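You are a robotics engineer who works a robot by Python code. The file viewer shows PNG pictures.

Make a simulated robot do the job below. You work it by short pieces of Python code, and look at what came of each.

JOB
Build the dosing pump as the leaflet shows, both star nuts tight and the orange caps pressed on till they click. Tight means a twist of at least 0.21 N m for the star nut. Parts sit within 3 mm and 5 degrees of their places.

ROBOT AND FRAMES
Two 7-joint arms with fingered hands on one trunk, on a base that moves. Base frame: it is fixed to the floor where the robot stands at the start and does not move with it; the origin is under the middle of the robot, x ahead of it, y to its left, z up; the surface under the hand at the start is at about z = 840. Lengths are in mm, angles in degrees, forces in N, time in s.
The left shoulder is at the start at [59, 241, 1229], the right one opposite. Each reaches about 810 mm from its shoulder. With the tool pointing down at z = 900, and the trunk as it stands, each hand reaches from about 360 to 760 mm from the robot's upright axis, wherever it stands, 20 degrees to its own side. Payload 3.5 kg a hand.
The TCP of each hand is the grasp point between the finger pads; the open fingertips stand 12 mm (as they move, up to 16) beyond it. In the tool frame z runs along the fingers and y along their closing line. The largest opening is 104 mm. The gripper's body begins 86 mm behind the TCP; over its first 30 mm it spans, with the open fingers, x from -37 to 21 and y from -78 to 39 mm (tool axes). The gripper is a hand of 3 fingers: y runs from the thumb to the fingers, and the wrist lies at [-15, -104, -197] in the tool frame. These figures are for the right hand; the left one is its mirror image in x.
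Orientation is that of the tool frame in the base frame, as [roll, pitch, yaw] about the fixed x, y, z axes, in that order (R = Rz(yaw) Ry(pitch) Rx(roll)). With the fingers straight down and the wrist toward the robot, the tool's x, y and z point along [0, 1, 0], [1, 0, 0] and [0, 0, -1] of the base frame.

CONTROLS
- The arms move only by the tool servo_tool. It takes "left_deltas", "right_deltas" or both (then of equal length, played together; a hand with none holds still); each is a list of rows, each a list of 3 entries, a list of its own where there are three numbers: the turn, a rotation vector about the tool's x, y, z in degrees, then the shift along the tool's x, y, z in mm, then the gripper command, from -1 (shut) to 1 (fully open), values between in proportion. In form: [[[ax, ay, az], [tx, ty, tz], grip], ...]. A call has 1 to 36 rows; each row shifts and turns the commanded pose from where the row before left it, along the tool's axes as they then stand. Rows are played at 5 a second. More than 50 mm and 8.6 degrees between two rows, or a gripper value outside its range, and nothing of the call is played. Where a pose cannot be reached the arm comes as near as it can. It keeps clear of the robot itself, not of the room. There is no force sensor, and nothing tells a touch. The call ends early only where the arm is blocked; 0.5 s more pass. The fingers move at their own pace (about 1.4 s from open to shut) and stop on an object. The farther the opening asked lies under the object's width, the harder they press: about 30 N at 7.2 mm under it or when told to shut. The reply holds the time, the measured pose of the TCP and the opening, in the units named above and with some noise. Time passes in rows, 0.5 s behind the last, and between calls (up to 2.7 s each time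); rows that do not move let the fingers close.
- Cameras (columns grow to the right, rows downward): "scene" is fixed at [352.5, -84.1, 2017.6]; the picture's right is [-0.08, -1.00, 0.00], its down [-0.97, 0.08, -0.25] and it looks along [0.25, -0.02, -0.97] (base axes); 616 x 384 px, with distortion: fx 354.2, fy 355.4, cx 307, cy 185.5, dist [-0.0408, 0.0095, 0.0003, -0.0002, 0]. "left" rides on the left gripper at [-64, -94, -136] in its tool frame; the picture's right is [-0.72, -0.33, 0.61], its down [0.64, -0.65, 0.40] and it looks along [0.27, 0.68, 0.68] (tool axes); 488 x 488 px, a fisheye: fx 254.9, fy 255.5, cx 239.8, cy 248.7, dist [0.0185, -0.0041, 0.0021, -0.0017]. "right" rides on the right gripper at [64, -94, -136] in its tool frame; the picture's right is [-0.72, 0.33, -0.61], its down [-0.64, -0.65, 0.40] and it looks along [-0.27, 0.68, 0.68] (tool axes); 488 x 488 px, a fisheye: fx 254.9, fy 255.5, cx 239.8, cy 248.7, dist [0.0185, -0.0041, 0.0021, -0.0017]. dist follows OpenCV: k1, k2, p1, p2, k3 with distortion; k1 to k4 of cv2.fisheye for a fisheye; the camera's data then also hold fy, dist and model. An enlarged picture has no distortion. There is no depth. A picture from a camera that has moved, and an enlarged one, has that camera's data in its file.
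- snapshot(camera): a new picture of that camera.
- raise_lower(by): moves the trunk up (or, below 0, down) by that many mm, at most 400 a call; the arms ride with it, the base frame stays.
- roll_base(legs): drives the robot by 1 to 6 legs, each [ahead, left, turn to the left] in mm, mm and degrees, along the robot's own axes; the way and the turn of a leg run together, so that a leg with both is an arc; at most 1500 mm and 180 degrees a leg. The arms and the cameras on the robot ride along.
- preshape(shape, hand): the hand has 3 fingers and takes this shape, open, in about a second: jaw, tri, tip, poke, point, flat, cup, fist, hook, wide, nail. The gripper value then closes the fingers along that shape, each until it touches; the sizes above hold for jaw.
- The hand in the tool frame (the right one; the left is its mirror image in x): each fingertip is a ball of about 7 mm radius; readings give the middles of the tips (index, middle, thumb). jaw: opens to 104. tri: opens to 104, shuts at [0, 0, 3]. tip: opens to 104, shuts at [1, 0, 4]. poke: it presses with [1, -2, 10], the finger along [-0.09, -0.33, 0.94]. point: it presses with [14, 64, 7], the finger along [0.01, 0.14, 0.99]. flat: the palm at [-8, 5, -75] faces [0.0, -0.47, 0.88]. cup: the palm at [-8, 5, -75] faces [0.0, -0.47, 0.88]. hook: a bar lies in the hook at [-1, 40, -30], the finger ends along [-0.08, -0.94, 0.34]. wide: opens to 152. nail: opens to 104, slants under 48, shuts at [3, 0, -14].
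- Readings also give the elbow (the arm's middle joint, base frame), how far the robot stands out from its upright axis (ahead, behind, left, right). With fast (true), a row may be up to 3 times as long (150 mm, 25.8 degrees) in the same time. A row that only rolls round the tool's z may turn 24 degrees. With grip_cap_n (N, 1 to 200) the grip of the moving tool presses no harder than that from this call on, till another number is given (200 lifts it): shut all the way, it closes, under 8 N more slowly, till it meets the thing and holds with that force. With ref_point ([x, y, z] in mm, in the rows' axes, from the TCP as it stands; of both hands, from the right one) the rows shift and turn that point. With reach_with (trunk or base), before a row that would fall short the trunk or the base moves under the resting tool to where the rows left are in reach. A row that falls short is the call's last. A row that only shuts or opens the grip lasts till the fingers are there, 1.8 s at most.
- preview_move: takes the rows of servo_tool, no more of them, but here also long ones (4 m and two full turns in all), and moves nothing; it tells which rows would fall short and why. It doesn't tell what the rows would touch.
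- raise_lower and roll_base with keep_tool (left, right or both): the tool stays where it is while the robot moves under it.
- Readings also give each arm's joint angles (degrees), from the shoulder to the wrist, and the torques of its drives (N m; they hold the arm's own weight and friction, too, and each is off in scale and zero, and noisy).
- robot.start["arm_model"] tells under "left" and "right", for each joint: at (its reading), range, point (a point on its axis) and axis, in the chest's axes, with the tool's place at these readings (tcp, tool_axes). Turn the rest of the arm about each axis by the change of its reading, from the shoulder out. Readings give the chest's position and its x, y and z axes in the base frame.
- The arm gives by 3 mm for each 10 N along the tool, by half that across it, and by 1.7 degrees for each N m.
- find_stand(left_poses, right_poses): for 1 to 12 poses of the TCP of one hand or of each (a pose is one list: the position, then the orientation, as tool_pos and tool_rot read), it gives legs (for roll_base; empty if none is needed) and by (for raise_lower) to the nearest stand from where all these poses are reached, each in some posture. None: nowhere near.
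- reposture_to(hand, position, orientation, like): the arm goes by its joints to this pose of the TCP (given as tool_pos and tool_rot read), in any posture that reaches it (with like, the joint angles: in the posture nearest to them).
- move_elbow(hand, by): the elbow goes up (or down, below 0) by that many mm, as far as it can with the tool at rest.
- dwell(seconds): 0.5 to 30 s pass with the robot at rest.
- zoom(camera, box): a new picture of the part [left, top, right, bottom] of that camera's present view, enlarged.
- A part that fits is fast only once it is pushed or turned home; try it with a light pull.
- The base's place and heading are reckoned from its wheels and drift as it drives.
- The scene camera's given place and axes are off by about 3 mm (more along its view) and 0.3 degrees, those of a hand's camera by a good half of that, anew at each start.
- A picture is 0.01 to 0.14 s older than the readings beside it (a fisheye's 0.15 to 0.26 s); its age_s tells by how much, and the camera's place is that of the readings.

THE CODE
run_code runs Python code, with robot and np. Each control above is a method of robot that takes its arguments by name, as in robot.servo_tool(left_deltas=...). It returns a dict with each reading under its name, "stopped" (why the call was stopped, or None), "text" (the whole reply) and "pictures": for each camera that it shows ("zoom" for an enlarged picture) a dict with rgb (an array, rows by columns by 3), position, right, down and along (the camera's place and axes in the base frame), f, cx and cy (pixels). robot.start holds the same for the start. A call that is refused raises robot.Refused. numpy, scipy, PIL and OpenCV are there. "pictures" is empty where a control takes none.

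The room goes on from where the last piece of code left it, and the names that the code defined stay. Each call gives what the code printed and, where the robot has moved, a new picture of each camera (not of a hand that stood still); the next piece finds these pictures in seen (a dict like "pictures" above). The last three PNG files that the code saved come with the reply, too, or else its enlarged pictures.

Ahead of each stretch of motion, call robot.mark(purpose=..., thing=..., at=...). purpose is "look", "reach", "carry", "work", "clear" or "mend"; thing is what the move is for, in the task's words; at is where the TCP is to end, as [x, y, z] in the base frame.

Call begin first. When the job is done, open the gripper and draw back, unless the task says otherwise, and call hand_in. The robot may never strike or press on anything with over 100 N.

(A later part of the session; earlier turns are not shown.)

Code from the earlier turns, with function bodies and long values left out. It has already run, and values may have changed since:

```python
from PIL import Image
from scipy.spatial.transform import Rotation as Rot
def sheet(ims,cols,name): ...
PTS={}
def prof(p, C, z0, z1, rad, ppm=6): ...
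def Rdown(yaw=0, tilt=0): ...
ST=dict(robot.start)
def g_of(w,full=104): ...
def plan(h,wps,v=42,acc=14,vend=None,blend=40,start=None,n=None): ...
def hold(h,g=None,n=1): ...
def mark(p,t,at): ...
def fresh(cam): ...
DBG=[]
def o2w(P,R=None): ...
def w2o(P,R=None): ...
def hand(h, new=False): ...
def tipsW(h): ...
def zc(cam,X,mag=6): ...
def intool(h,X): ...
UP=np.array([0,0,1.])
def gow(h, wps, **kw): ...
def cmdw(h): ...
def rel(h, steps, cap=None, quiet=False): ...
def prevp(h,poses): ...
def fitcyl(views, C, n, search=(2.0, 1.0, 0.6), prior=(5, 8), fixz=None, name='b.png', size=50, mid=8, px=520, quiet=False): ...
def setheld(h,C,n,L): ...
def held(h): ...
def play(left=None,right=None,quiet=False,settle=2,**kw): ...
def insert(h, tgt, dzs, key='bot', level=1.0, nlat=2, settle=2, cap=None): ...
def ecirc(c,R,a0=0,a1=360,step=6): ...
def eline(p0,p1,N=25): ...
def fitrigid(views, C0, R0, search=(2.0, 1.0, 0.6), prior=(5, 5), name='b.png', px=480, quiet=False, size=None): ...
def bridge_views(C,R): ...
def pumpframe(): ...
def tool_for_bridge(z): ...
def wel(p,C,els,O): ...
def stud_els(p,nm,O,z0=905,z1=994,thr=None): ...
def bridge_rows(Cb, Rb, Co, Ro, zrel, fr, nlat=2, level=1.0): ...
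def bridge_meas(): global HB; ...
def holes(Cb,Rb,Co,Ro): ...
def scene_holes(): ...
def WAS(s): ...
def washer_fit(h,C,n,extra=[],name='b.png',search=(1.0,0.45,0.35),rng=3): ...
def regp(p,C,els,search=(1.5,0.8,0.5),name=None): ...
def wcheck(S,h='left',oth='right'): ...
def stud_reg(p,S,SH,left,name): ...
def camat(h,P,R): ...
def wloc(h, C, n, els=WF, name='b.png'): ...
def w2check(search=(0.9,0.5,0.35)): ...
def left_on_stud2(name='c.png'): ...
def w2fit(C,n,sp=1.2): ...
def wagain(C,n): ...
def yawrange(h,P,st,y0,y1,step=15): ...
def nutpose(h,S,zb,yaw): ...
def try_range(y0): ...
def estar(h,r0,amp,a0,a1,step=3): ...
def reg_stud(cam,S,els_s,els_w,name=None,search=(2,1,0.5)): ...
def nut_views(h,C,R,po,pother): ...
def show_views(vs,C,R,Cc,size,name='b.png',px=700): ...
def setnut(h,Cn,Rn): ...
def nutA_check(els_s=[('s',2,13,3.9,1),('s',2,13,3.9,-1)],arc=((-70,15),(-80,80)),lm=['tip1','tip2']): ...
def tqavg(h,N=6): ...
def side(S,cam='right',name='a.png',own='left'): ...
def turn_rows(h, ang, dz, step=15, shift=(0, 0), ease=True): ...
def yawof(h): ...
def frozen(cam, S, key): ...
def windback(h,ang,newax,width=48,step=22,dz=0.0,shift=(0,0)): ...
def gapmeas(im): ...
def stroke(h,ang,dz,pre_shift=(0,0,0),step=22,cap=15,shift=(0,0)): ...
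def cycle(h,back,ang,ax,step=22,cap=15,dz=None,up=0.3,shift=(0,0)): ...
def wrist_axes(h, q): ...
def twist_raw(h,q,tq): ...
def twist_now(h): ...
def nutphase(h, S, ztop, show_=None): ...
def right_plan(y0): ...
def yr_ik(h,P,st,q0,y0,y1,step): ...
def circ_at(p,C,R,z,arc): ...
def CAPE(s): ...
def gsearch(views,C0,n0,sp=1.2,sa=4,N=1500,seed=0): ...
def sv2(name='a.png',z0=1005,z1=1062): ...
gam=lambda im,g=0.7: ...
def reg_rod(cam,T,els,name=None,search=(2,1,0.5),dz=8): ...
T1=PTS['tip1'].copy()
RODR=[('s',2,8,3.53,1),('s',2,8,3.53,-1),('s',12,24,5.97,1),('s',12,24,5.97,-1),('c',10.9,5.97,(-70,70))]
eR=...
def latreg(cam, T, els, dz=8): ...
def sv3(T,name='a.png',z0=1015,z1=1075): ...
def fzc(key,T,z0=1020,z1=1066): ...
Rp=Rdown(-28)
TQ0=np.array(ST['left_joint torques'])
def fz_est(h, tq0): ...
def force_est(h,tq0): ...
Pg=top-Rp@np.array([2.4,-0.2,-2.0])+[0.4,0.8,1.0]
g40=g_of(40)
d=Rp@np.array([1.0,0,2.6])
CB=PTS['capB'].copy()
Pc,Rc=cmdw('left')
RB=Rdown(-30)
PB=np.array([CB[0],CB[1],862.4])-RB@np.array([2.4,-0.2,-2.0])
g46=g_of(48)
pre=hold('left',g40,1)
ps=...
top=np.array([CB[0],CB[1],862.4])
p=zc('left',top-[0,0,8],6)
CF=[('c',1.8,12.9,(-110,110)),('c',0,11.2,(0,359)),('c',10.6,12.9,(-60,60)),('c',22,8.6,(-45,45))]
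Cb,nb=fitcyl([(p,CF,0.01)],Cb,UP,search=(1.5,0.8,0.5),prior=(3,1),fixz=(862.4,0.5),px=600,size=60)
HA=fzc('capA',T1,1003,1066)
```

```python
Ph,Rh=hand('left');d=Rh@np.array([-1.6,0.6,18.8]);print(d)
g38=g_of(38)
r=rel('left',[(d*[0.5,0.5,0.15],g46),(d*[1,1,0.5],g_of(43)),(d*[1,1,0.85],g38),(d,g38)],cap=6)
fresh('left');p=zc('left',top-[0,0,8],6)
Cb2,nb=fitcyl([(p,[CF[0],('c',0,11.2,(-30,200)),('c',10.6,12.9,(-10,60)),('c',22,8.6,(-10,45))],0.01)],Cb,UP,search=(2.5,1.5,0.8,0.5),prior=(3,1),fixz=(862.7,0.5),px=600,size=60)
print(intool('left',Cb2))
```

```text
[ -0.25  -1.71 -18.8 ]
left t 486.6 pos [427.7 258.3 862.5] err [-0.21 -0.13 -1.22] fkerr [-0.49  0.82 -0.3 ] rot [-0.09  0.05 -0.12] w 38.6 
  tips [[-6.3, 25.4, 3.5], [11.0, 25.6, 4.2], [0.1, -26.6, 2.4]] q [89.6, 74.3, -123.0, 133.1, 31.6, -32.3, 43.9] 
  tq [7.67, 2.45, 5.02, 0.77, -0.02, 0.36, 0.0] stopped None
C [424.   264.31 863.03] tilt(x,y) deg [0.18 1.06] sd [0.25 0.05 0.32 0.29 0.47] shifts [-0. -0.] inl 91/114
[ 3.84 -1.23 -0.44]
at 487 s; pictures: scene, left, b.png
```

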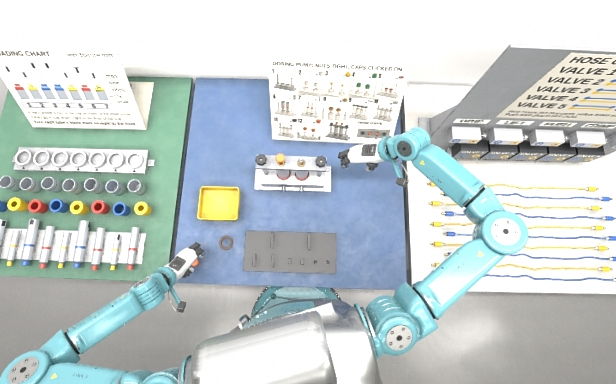

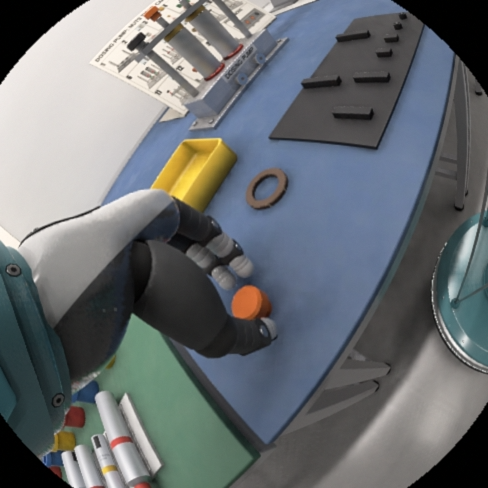

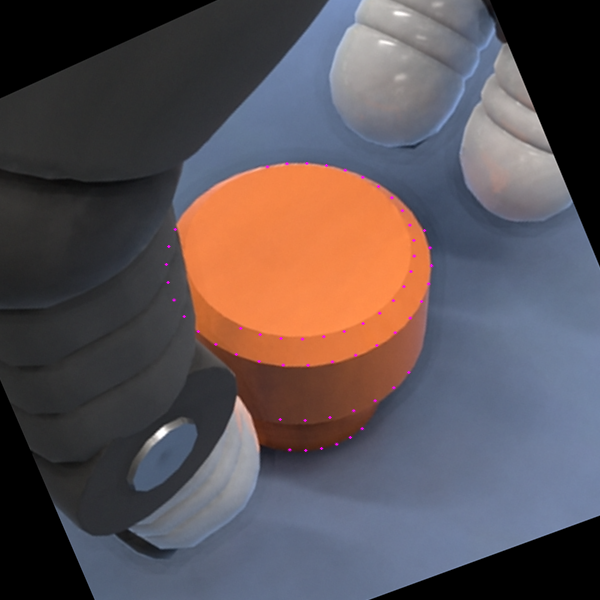

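```python
Ph,Rh=hand('left');d=Rh@np.array([1.2,-0.6,1.2])
r=rel('left',[(d,g38),(d,-1)],cap=6)
fresh('left');Ph,Rh=hand('left');C=Ph+Rh@np.array([2.5,-0.4,-1.8]);p=zc('left',C-[0,0,8],6)
C1,n1=gsearch([(p,CAPE(-1))],C,UP,sp=1.0,sa=2,N=600)
C2,n2=fitcyl([(p,CAPE(-1),0.01)],C1,n1,search=(0.8,0.5),prior=(1.0,4),fixz=(862.8,0.5),px=600)
print(Rh.T@(C2-Ph),np.degrees(np.arcsin((Rh.T@n2)[:2])))
REFB=robot.zoom(camera='left',box=[205,255,295,345])['pictures']['zoom']['rgb']
```

```text
left t 488.5 pos [428.  260.2 862.3] err [-0.01  0.44 -0.22] fkerr [0.11 1.39 0.57] rot [-0.    0.   -0.12] w 17.0 
  tips [[-6.0, 16.2, 4.5], [11.2, 16.2, 4.1], [-1.2, -18.0, 3.4]] q [89.7, 74.5, -123.1, 132.8, 31.8, -31.9, 43.5] 
  tq [7.21, 2.02, 5.04, 0.8, 0.08, 0.21, -0.01] stopped None
  scores [-0.79 -0.79 -0.79 -0.79 -0.79]
C [423.79 263.86 863.45] tilt(x,y) deg [0.98 0.87] sd [0.27 0.09 0.34 0.44 0.58] shifts [-0. -0.] inl 62/65
[ 1.61 -0.24 -1.39] [1.15 0.59]
at 488 s; pictures: scene, left, b.png
```

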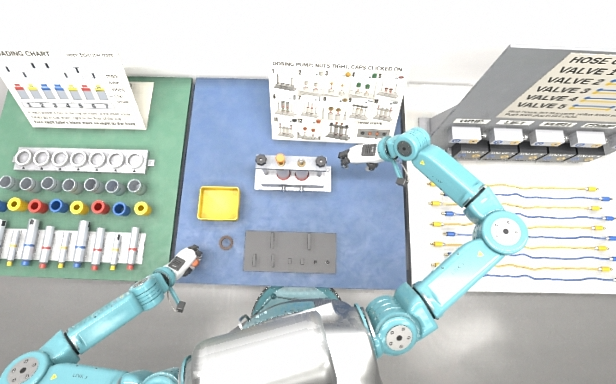

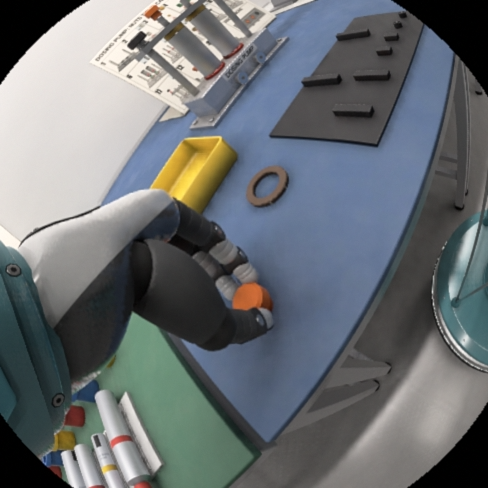

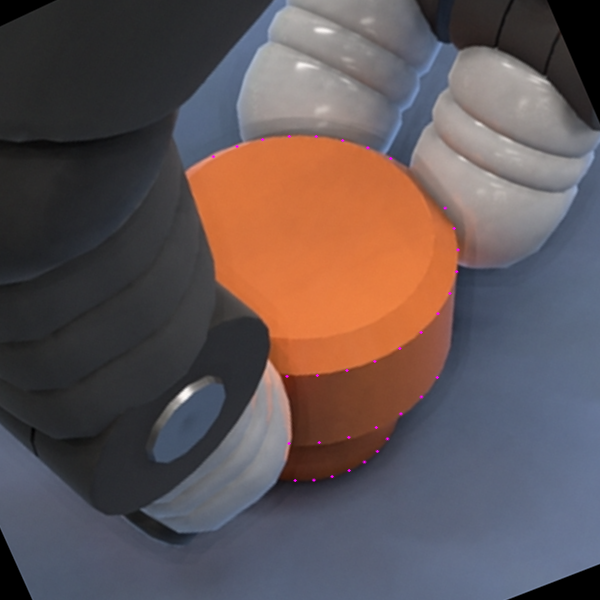

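```python
setheld('left',C2-[0,0,0.3],n2*0.6+UP*0.4,22.)
T2=PTS['tip2'].copy()
PL2,RL2=nutpose('left',T2,1047.5,-32)
PL2=PL2+[1.0,0.8,0.5]
Pc,Rc=cmdw('left')
ps=plan('left',gow('left',[(Pc+[0,0,60],None),(np.array([560,60,1075.]),RL2),(PL2+[-20,12,22],RL2),(PL2+[0,0,12],RL2),(PL2,RL2)]),v=40,acc=10,blend=25)
pv=prevp('left',ps+[w2o(PL2-[0,0,28],RL2)+(-1,)]);print(len(ps),pv);print([o2w(p[0],p[1])[0].round(0) for p in ps])
if pv.startswith('every'):
    mark('carry','second orange cap onto the right piston rod',PL2)
    r=play(left=ps,settle=3,grip_cap_n=6)
    sv3(T2,z0=1005,z1=1075);print(held('left'))
```

```text
19 every row is in reach
[array([423., 262., 872.]), array([423., 262., 891.]), array([426., 259., 918.]), array([440., 238., 941.]), array([459., 210., 962.]), array([477., 183., 982.]), array([ 496.,  155., 1003.]), array([ 514.,  128., 1024.]), array([ 533.,  100., 1044.]), array([ 551.,   73., 1065.]), array([ 571.,   43., 1077.]), array([ 593.,   11., 1080.]), array([ 615.,  -21., 1084.]), array([ 634.,  -50., 1087.]), array([ 650.,  -73., 1089.]), array([ 664.,  -90., 1089.]), array([ 677.,  -99., 1083.]), array([ 681., -102., 1075.]), array([ 681., -102., 1069.])]
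left t 492.9 pos [ 684.1 -107.5 1069.9] err [ 1.88 -0.8   0.9 ] fkerr [1.29 0.43 1.94] rot [-0.25 -0.28 -0.23] w 17.3 
  tips [[-6.0, 16.2, 4.5], [10.7, 15.9, 4.2], [-0.2, -17.8, 3.2]] q [104.7, -9.6, -93.7, 63.8, 78.3, -57.0, 35.2] 
  tq [14.31, 2.88, 5.97, -2.15, -0.13, 0.4, 0.04] stopped None
(array([ 683.82, -100.96, 1070.94]), array([-0.01,  0.01,  1.  ]))
at 493 s; pictures: scene, left, a.png
```

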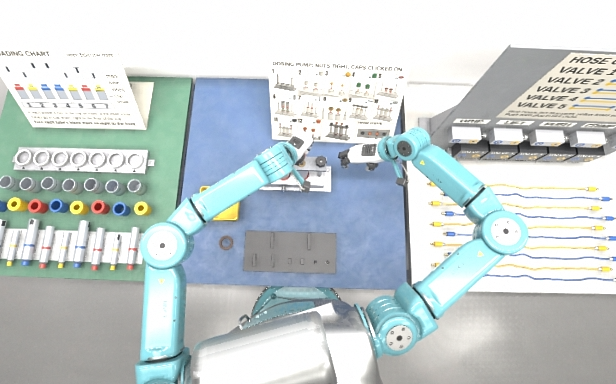

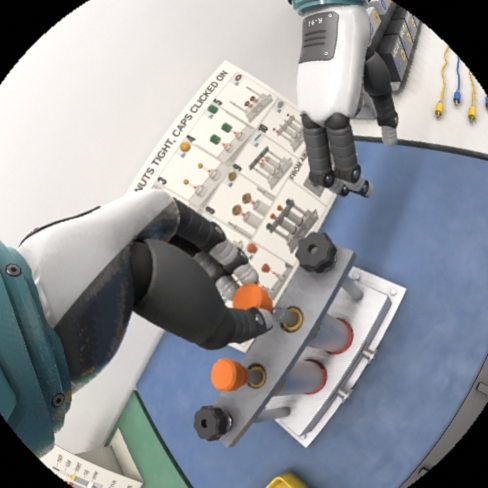

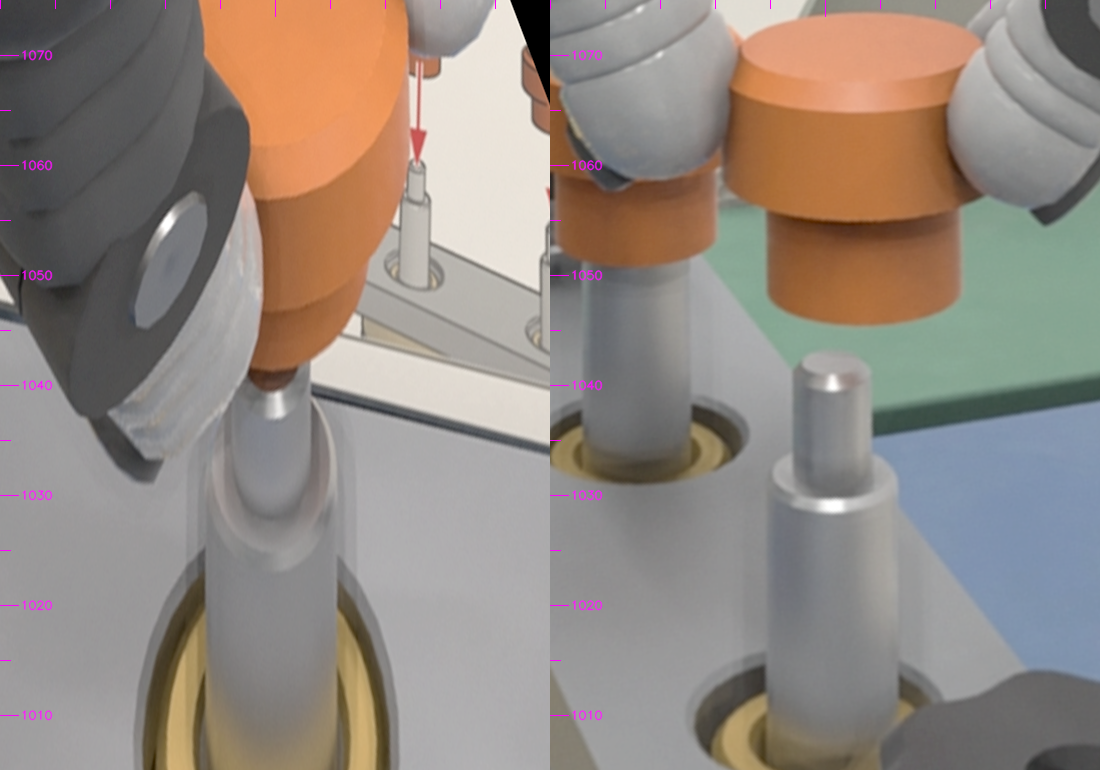

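```python
qr=reg_rod('right',T2,RODR,None)
ql=reg_rod('left',T2,[('s',4,8,3.53,1),('s',4,8,3.53,-1),('s',12,24,5.97,1),('s',14,24,5.97,-1),('c',10.9,5.97,(-70,70))],'c.png')
C,n=held('left')
C3,n3=gsearch([(ql,CAPE(-1)),(qr,eR)],C,n,sp=1.5,sa=3,N=800)
C3,n3=fitcyl([(ql,CAPE(-1),0.2),(qr,eR,0.2)],C3,n3,search=(0.8,0.5),prior=(3,8),px=600)
print('bottom',C3-22*n3-T2,'top',C3-T2,intool('left',C3))
```

```text
reg right [0.84 0.12 1.11]
  reg left [0.58 0.41 0.43]
  scores [-1.39 -1.39 -1.39 -1.39 -1.39]
C [ 684.2  -101.02 1069.18] tilt(x,y) deg [0.34 0.41] sd [0.21 0.21 0.2  0.24 0.31] shifts [-0.35 -0.03 -0.32  0.18] inl 137/172
bottom [ 3.16 -0.11  5.07] top [ 3.29  0.05 27.07] [1.74 0.08 0.68]
at 493 s; pictures: c.png, b.png
```

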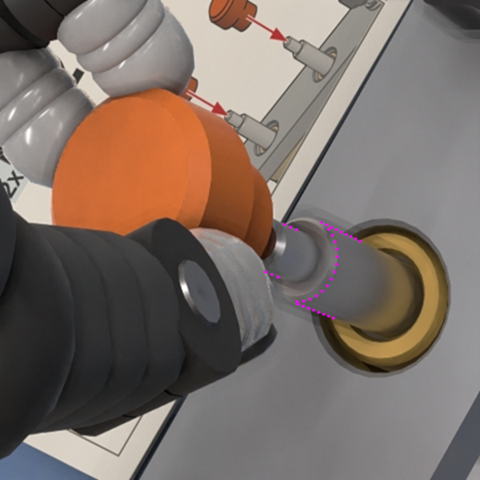

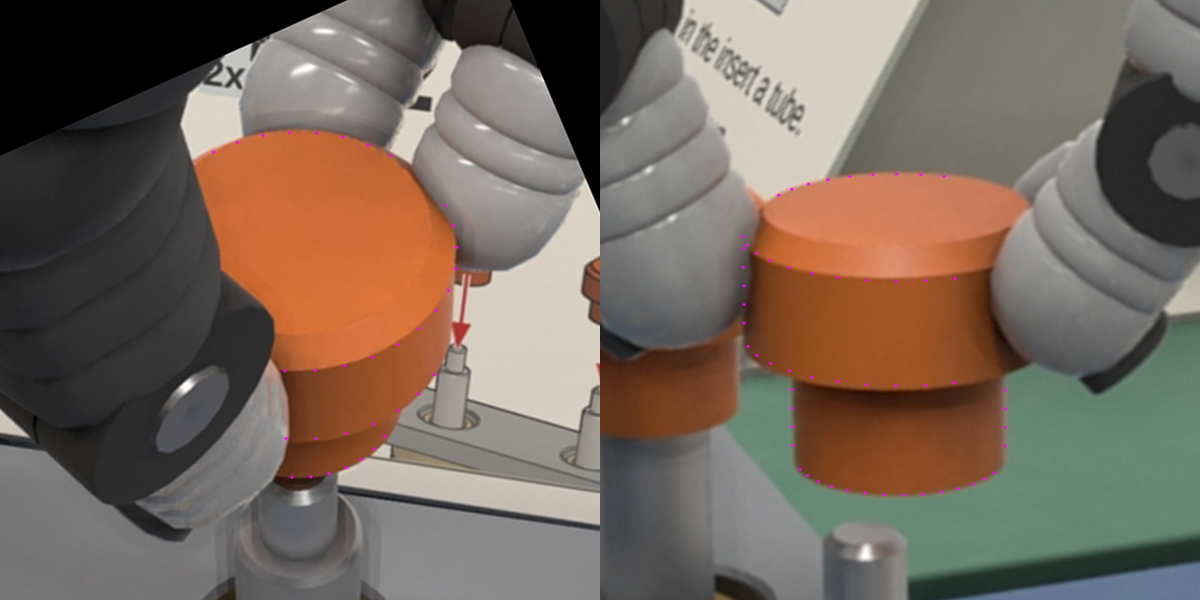

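```python
setheld('left',np.array([T2[0]+3.35,T2[1]+0.3,1070.2]),n3,22.)
r=insert('left',[T2[0],T2[1],1044.3],[0.1,0.45,0.8,1],nlat=3,settle=3,cap=6)
sv3(T2,z0=1015,z1=1075);print(held('left'))
```

```text
left t 494.4 pos [ 679.  -108.2 1065.6] err [ 0.13 -1.23  0.52] fkerr [ 0.27 -0.21 -0.06] rot [-0.13 -0.04 -0.03] w 17.4 
  tips [[-6.0, 16.2, 4.5], [10.7, 15.9, 4.2], [-0.2, -17.8, 3.2]] q [104.4, -9.5, -94.2, 65.1, 77.3, -57.1, 36.5] 
  tq [14.44, 2.02, 6.05, -2.3, -0.13, 0.4, 0.03] stopped None
(array([ 679.27, -101.6 , 1065.59]), array([ 0., -0.,  1.]))
at 494 s; pictures: scene, left, a.png
```

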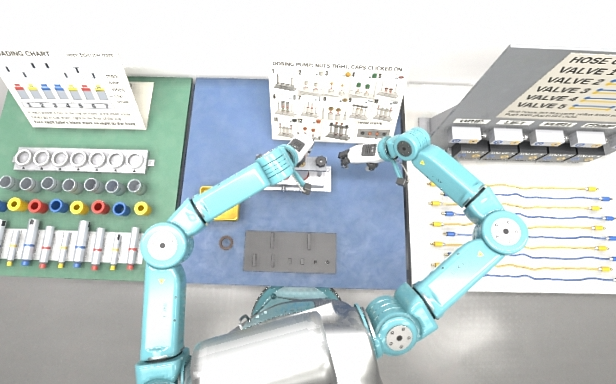

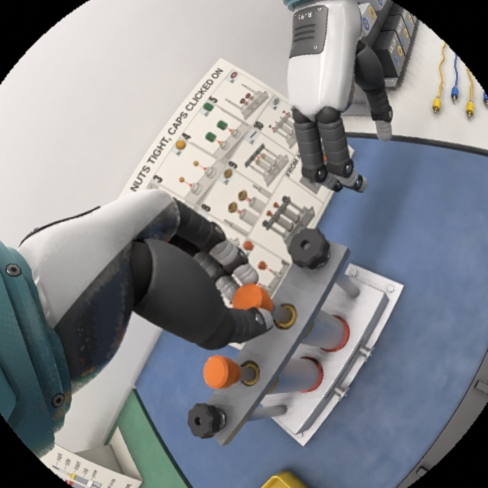

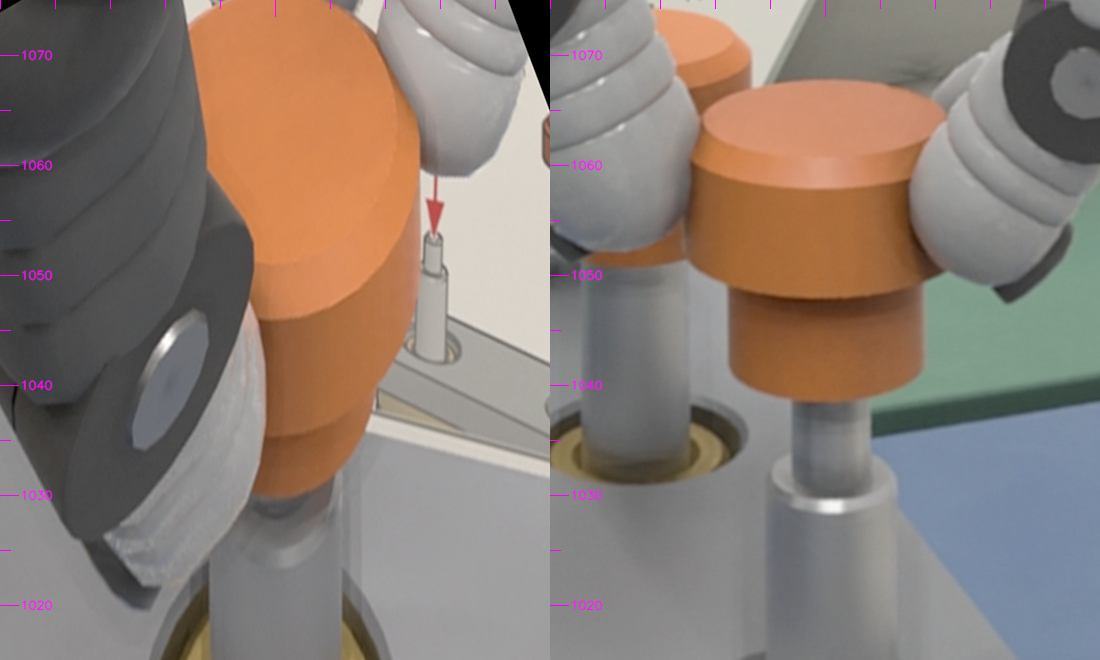

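```python
mark('work','second orange cap, press it onto the right piston rod',[T2[0],T2[1],1052])
HB=fzc('capB',T2,1003,1066)
r=rel('left',[[0.4,0.1,-0.6],[0.6,0.2,-2],[0.6,0.2,-3.5],[0.6,0.2,-4.5]],cap=6)
HB=fzc('capB',T2,1003,1066);sheet(HB[-2:],2,'a.png');print(force_est('left',np.array([14.44,2.02,6.05,-2.3,-0.13,0.4,0.03])))
```

```text
left t 495.7 pos [ 679.  -108.5 1061.9] err [-0.47 -1.73  1.32] fkerr [ 2.25 -2.91  0.06] rot [-0.13 -0.04 -0.03] w 18.7 
  tips [[-6.0, 16.2, 4.5], [11.4, 14.8, 3.8], [-1.4, -18.2, 2.5]] q [102.3, -9.5, -92.2, 65.0, 74.6, -58.3, 36.2] 
  tq [14.22, 1.36, 6.03, -1.98, -0.07, 0.41, 0.01] stopped None
(array([-0.5, -0.1,  0.4]), array([ 0.5,  0.1,  8.9, -0.1]))
at 496 s; pictures: scene, left, a.png
```

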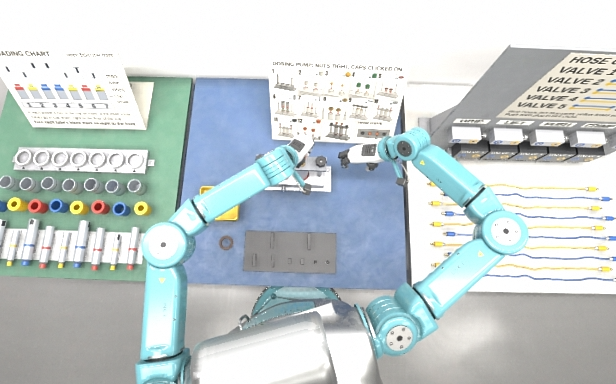

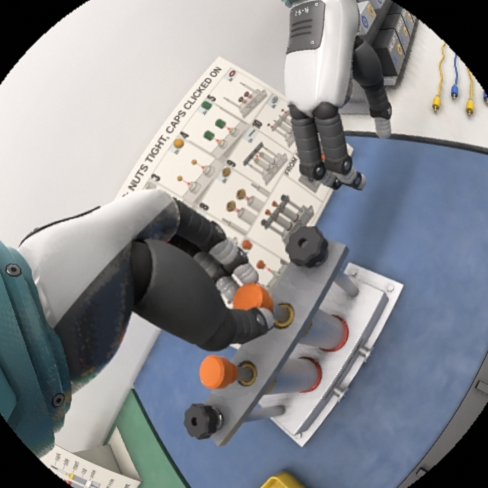

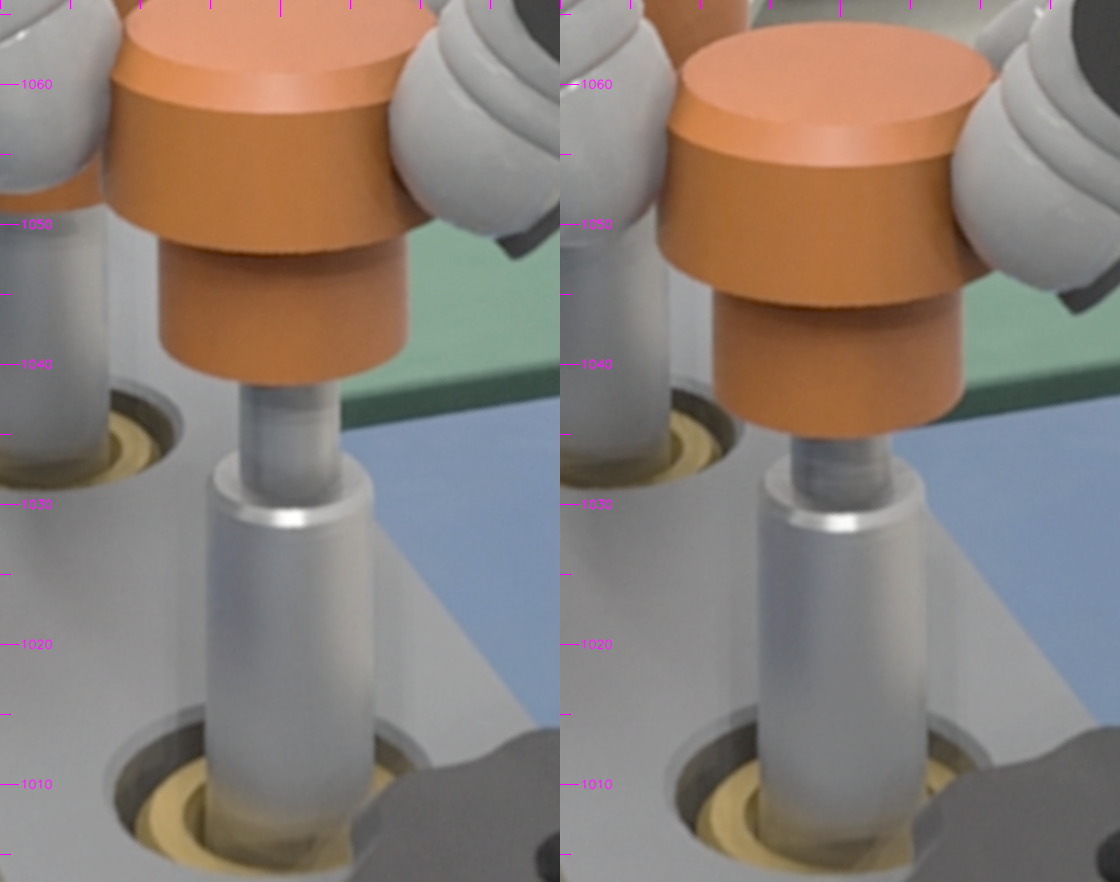

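```python
r=rel('left',[[0.1,0.1,-1.8],[0.2,0.3,-4.5],[0.3,0.4,-6.6],[0.3,0.5,-7.6]],cap=6)
HB=fzc('capB',T2,1003,1066);sheet(HB[-2:],2,'a.png');fresh('left');print(hand('left')[0],cmdw('left')[0],held('left'))
```

```text
left t 497.2 pos [ 679.1 -108.2 1054.7] err [-0.67 -1.92  1.72] fkerr [ 1.04 -2.95  1.69] rot [-0.13 -0.04 -0.03] w 19.4 
  tips [[-6.0, 16.2, 4.5], [11.4, 14.8, 3.8], [-1.4, -18.2, 2.5]] q [101.7, -9.3, -92.6, 65.5, 73.9, -57.9, 36.8] 
  tq [12.78, 1.63, 5.47, -1.79, -0.02, 0.25, 0.03] stopped None
[ 678.12 -103.53 1054.39] [ 678.82 -101.35 1052.87] (array([ 679.18, -101.85, 1054.77]), array([ 0., -0.,  1.]))
at 497 s; pictures: scene, left, a.png
```

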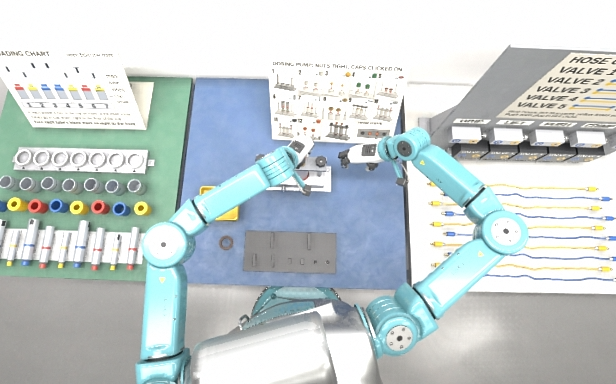

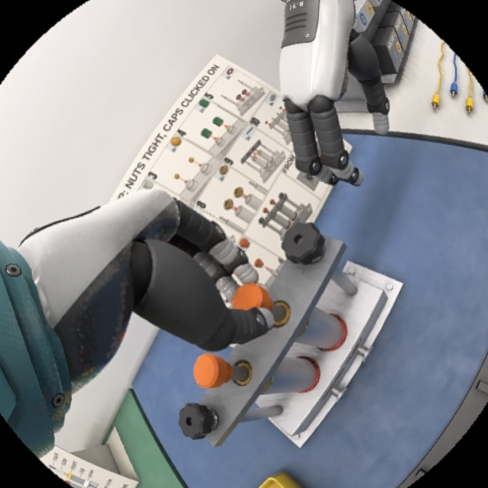

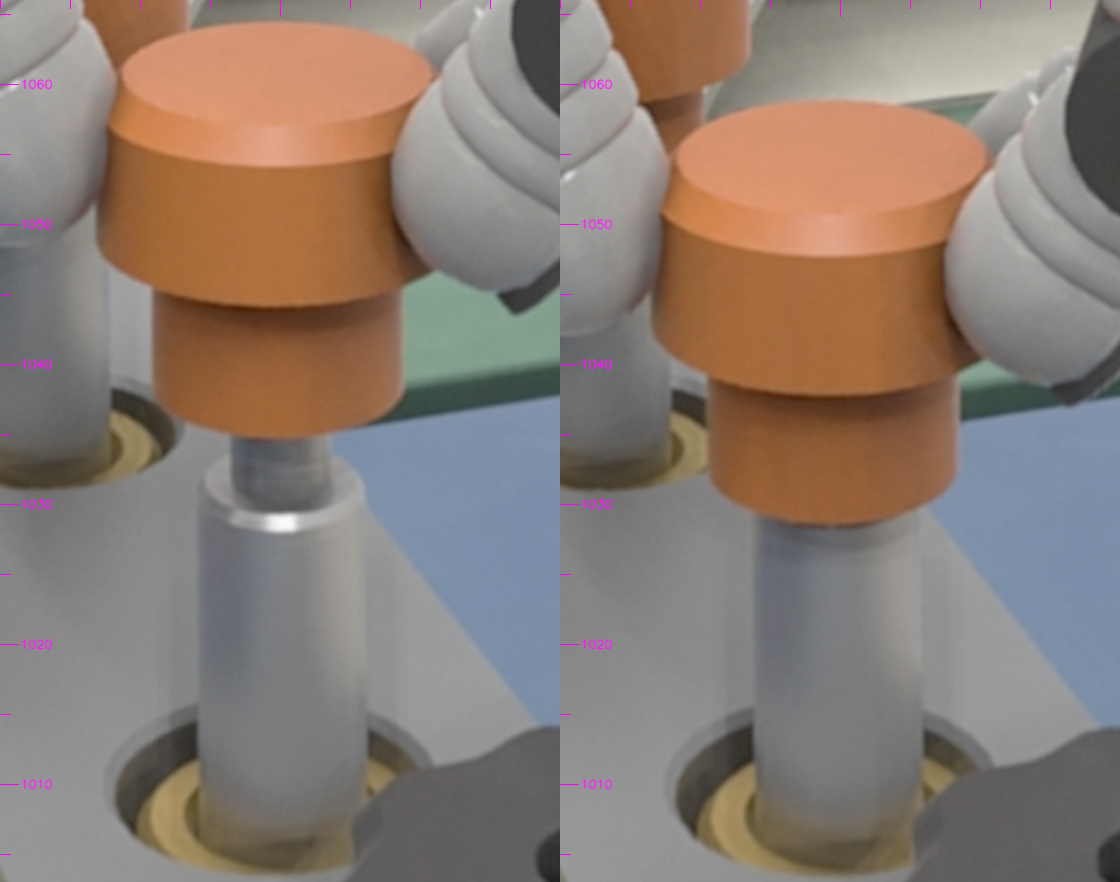

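```python
Pc,Rc=cmdw('left');Rp2=Rdown(-32)
top2=np.array([T2[0]-0.2,T2[1]-0.1,1054.0])
Pp2=top2-Rp2@np.array([2.3,1.0,0])+[0,0,14.5]+[0.3,1.5,0]
g38=g_of(38)
ps=hold('left',g38,1)
for t,tz in [(0.2,0.3),(0.6,0.75),(1.0,1.0)]:
    R=Rot.from_rotvec(Rot.from_matrix(Rp2@Rc.T).as_rotvec()*t).as_matrix()@Rc
    ps.append(w2o(Pc+(Pp2-Pc)*[t,t,tz],R)+(g38,))
ps.append(w2o(Pp2,Rp2)+(-1,))
print([o2w(p[0],p[1])[0].round(1) for p in ps],prevp('left',ps))
mark('work','second orange cap, press it on till it clicks',Pp2-[0,0,4])
r=play(left=ps,settle=1,grip_cap_n=30)
TQ2=np.array(ST['left_joint torques'])
HB=fzc('capB',T2,1003,1066);sv3(T2,z0=1025,z1=1090);print(hand('left')[0],tipsW('left')-top2)
```

```text
[array([ 678.8, -101.4, 1052.9]), array([ 678.8, -101.3, 1057.6]), array([ 678.9, -101.2, 1064.6]), array([ 678.9, -101.1, 1068.5]), array([ 678.9, -101.1, 1068.5])] every row is in reach
left t 501.5 pos [ 680.8 -107.7 1068.8] err [ 0.91 -1.68  0.19] fkerr [ 1.58 -2.46  1.02] rot [ 0.06 -0.27 -0.22] w 0.0 
  tips [[-4.9, 1.0, 2.2], [10.0, 0.4, 2.4], [2.7, -4.2, 1.2]] q [102.6, -9.3, -90.7, 64.3, 76.0, -59.4, 34.9] 
  tq [14.37, 1.88, 6.03, -2.01, -0.1, 0.4, 0.01] stopped None
[ 679.69 -102.92 1068.62] [[-2.75 -6.43 12.4 ]
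 [ 4.65  6.51 12.26]
 [-3.13  2.77 13.41]]
at 502 s; pictures: scene, left, a.png
```

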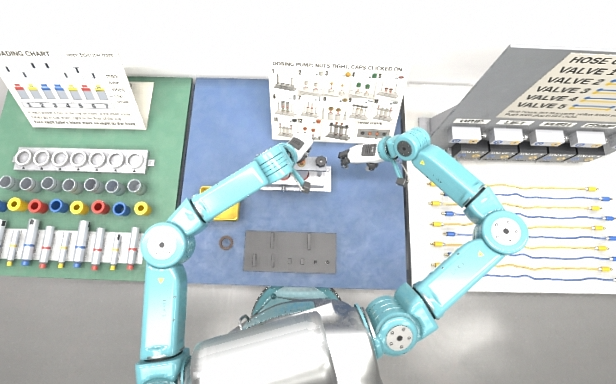

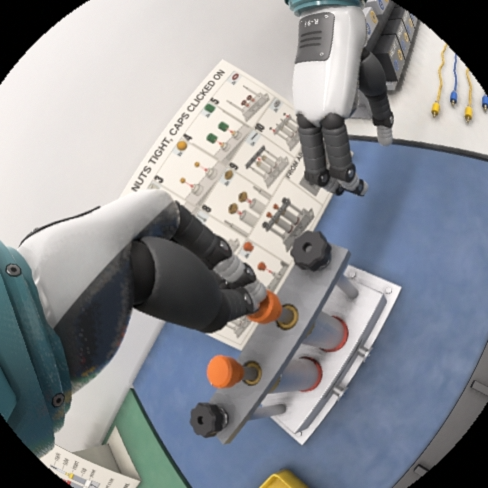

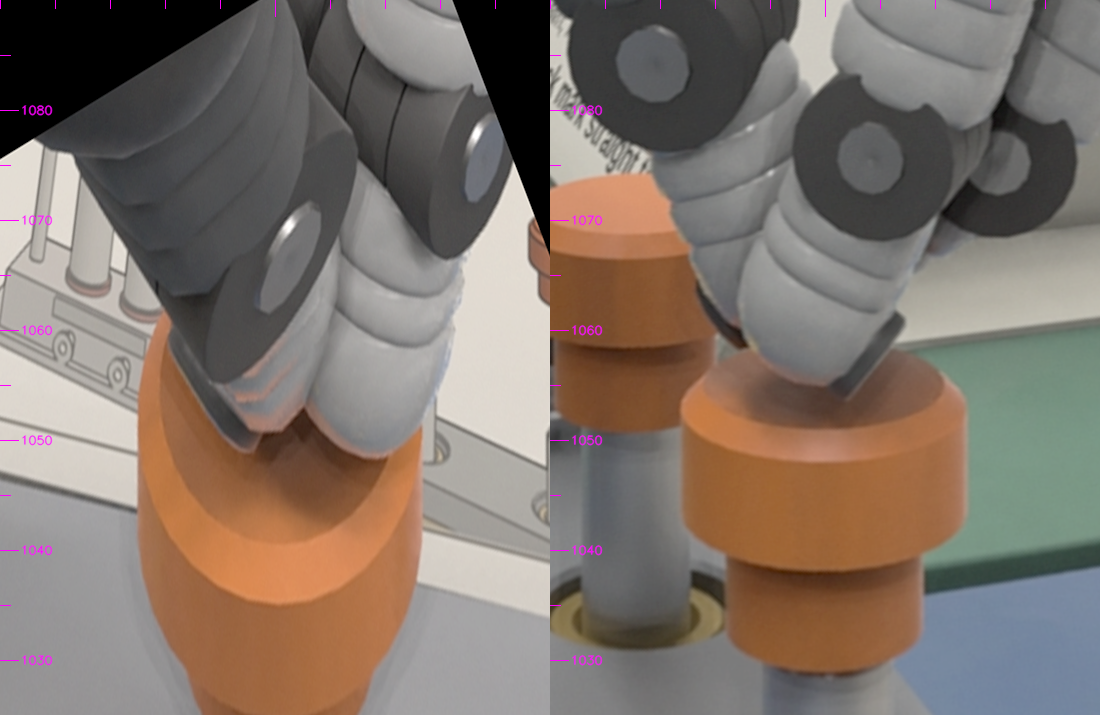

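```python
r=rel('left',[[0,0.9,-1.5],[0,1.4,-4],[0,1.9,-7.5],[-0.1,2.7,-11.5],[-0.2,3.6,-15.5],[-0.3,4.5,-19.5],[-0.4,5.2,-23],[-0.4,5.6,-25]],cap=30)
print(force_est('left',TQ2))
HB=fzc('capB',T2,1003,1066);sheet(HB[-2:],2,'a.png')
```

```text
left t 505.1 pos [ 680.1 -105.5 1064.8] err [ 0.55 -5.09 21.19] fkerr [ 0.31 -4.42 21.05] rot [-0.87 -1.35 -0.12] w 0.0 
  tips [[-6.2, -2.6, 1.4], [8.1, 1.9, 2.5], [1.1, 0.8, 0.1]] q [101.5, -8.0, -90.9, 66.1, 73.9, -57.9, 36.0] 
  tq [-2.19, 1.08, -6.84, 0.01, 1.58, -4.13, -0.38] stopped None
(array([ 1.2, -7.1, 34.2]), array([35.8, 37.4, 64.9, 49.5]))
at 505 s; pictures: scene, left, a.png
```

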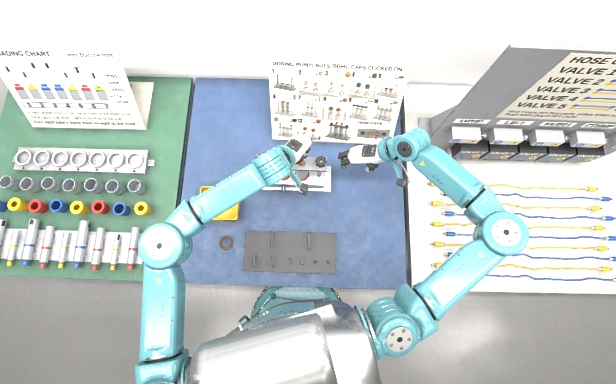

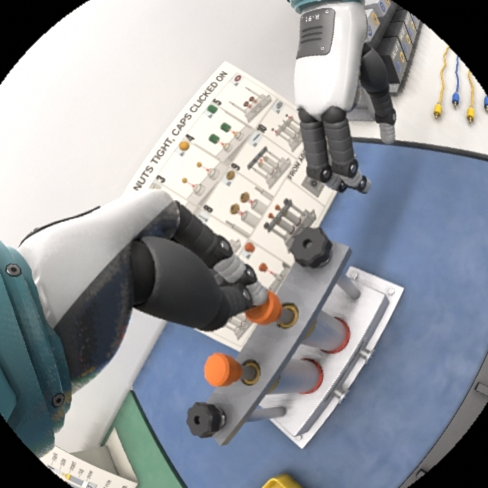

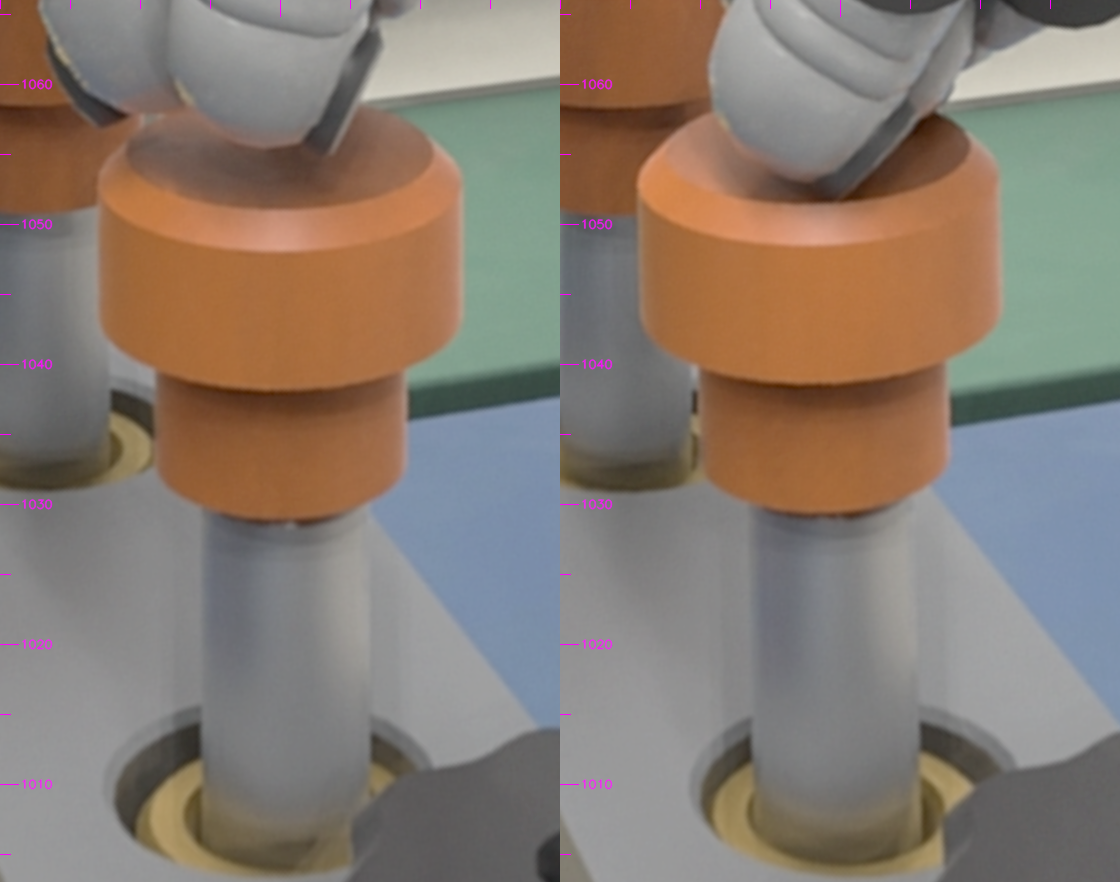

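```python
fresh('left');fresh('right')
pl=zc('left',T2,6);pr=zc('right',T2+[0,0,0],6)
sheet([gam(prof(pl,T2,1000,1070,22,ppm=13)),gam(prof(pr,T2,1000,1070,22,ppm=13))],2,'a.png')
qr=latreg('right',T2,[('s',14,28,5.97,1),('s',14,28,5.97,-1)],dz=0)
ql=latreg('left',T2,[('s',22,32,5.97,1),('s',22,32,5.97,-1)],dz=0)
eR2=[('c',1.8,12.9,(-88,88)),('c',0,11.2,(-100,100)),('c',10.6,12.9,(-80,80)),('s',3,9.5,12.9,-1),('s',3,9.5,12.9,1),('s',16,20.5,8.95,1),('s',16,20.5,8.95,-1),('c',21.8,8.9,(-70,70))]
eL2=[('c',1.8,12.9,(-80,80)),('c',0,11.2,(-80,60)),('c',10.6,12.9,(-70,70)),('s',3,9.5,12.9,-1),('s',3,9.5,12.9,1),('c',21.8,8.9,(-55,55))]
C0=np.array([T2[0],T2[1],1055.])
C3,n3=gsearch([(ql,eL2),(qr,eR2)],C0,UP,sp=1.5,sa=3,N=800)
C3,n3=fitcyl([(ql,eL2,0.5),(qr,eR2,0.2)],C3,n3,search=(0.8,0.5),prior=(3,8),px=600)
print('bottom',C3-22*n3-T2,'top',C3-T2,intool('left',C3),tipsW('left')-C3)
```

```text
lat right [-0.36  0.18 -0.  ]
  lat left [-0.02  1.4  -0.  ]
  scores [-1.28 -1.28 -1.28 -1.28 -1.28]
C [ 677.24 -100.39 1055.71] tilt(x,y) deg [-0.78  0.92] sd [0.28 0.43 0.28 0.18 0.24] shifts [-0.28 -0.25 -0.05  0.02] inl 223/283
bottom [-3.36  0.33 -8.39] top [-3.66  0.68 13.6 ] [-1.01 -2.22  8.87] [[-3.29 -4.06  7.46]
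 [ 8.17  5.63  6.49]
 [ 3.44  0.34  8.86]]
at 505 s; pictures: a.png, b.png
```

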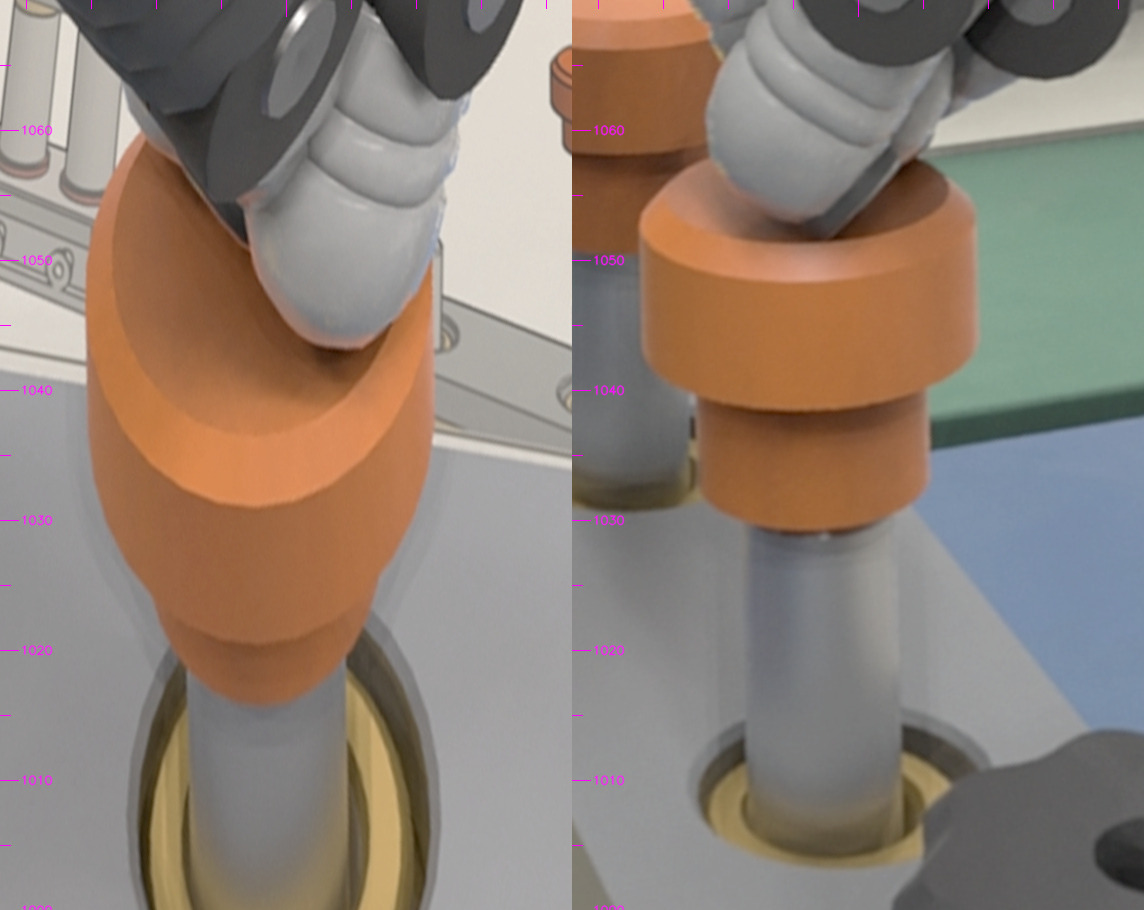

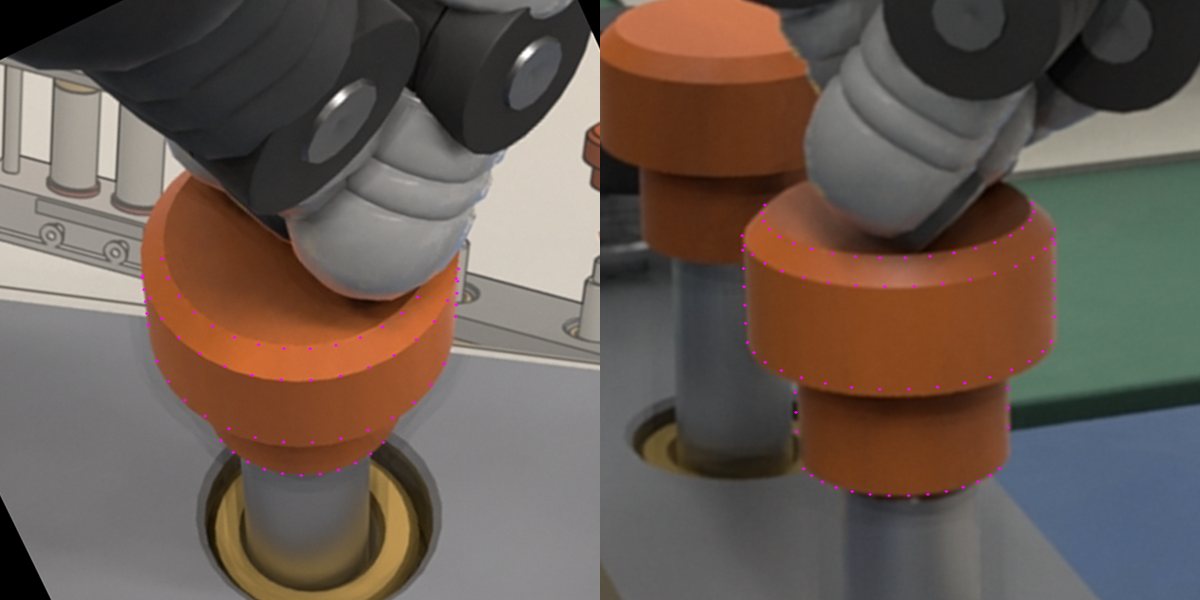

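```python
r=rel('left',[[0.8,-0.7,0.5],[1.8,-1.5,1.0],[2.8,-2.2,1.5]],cap=30)
print(force_est('left',TQ2))
HB=fzc('capB',T2,1003,1066);sheet(HB[-2:],2,'a.png')
fresh('left');pl=zc('left',T2,6);Image.fromarray(gam(prof(pl,T2,1000,1070,22,ppm=11))).save('b.png')
```

```text
left t 506.2 pos [ 682.3 -106.8 1064.6] err [-0.03 -4.16 19.49] fkerr [-0.17 -3.67 20.5 ] rot [-0.73 -1.31 -0.13] w 0.0 
  tips [[-6.2, -2.6, 1.4], [8.1, 1.9, 2.5], [1.1, 0.8, 0.1]] q [101.5, -8.7, -90.7, 64.7, 74.3, -58.0, 35.1] 
  tq [-1.08, 1.14, -5.39, -0.8, 1.19, -3.42, -0.35] stopped None
(array([ 1.2, -3.8, 32.2]), array([33.3, 33.6, 40. , 41.3]))
at 506 s; pictures: scene, a.png, b.png
```

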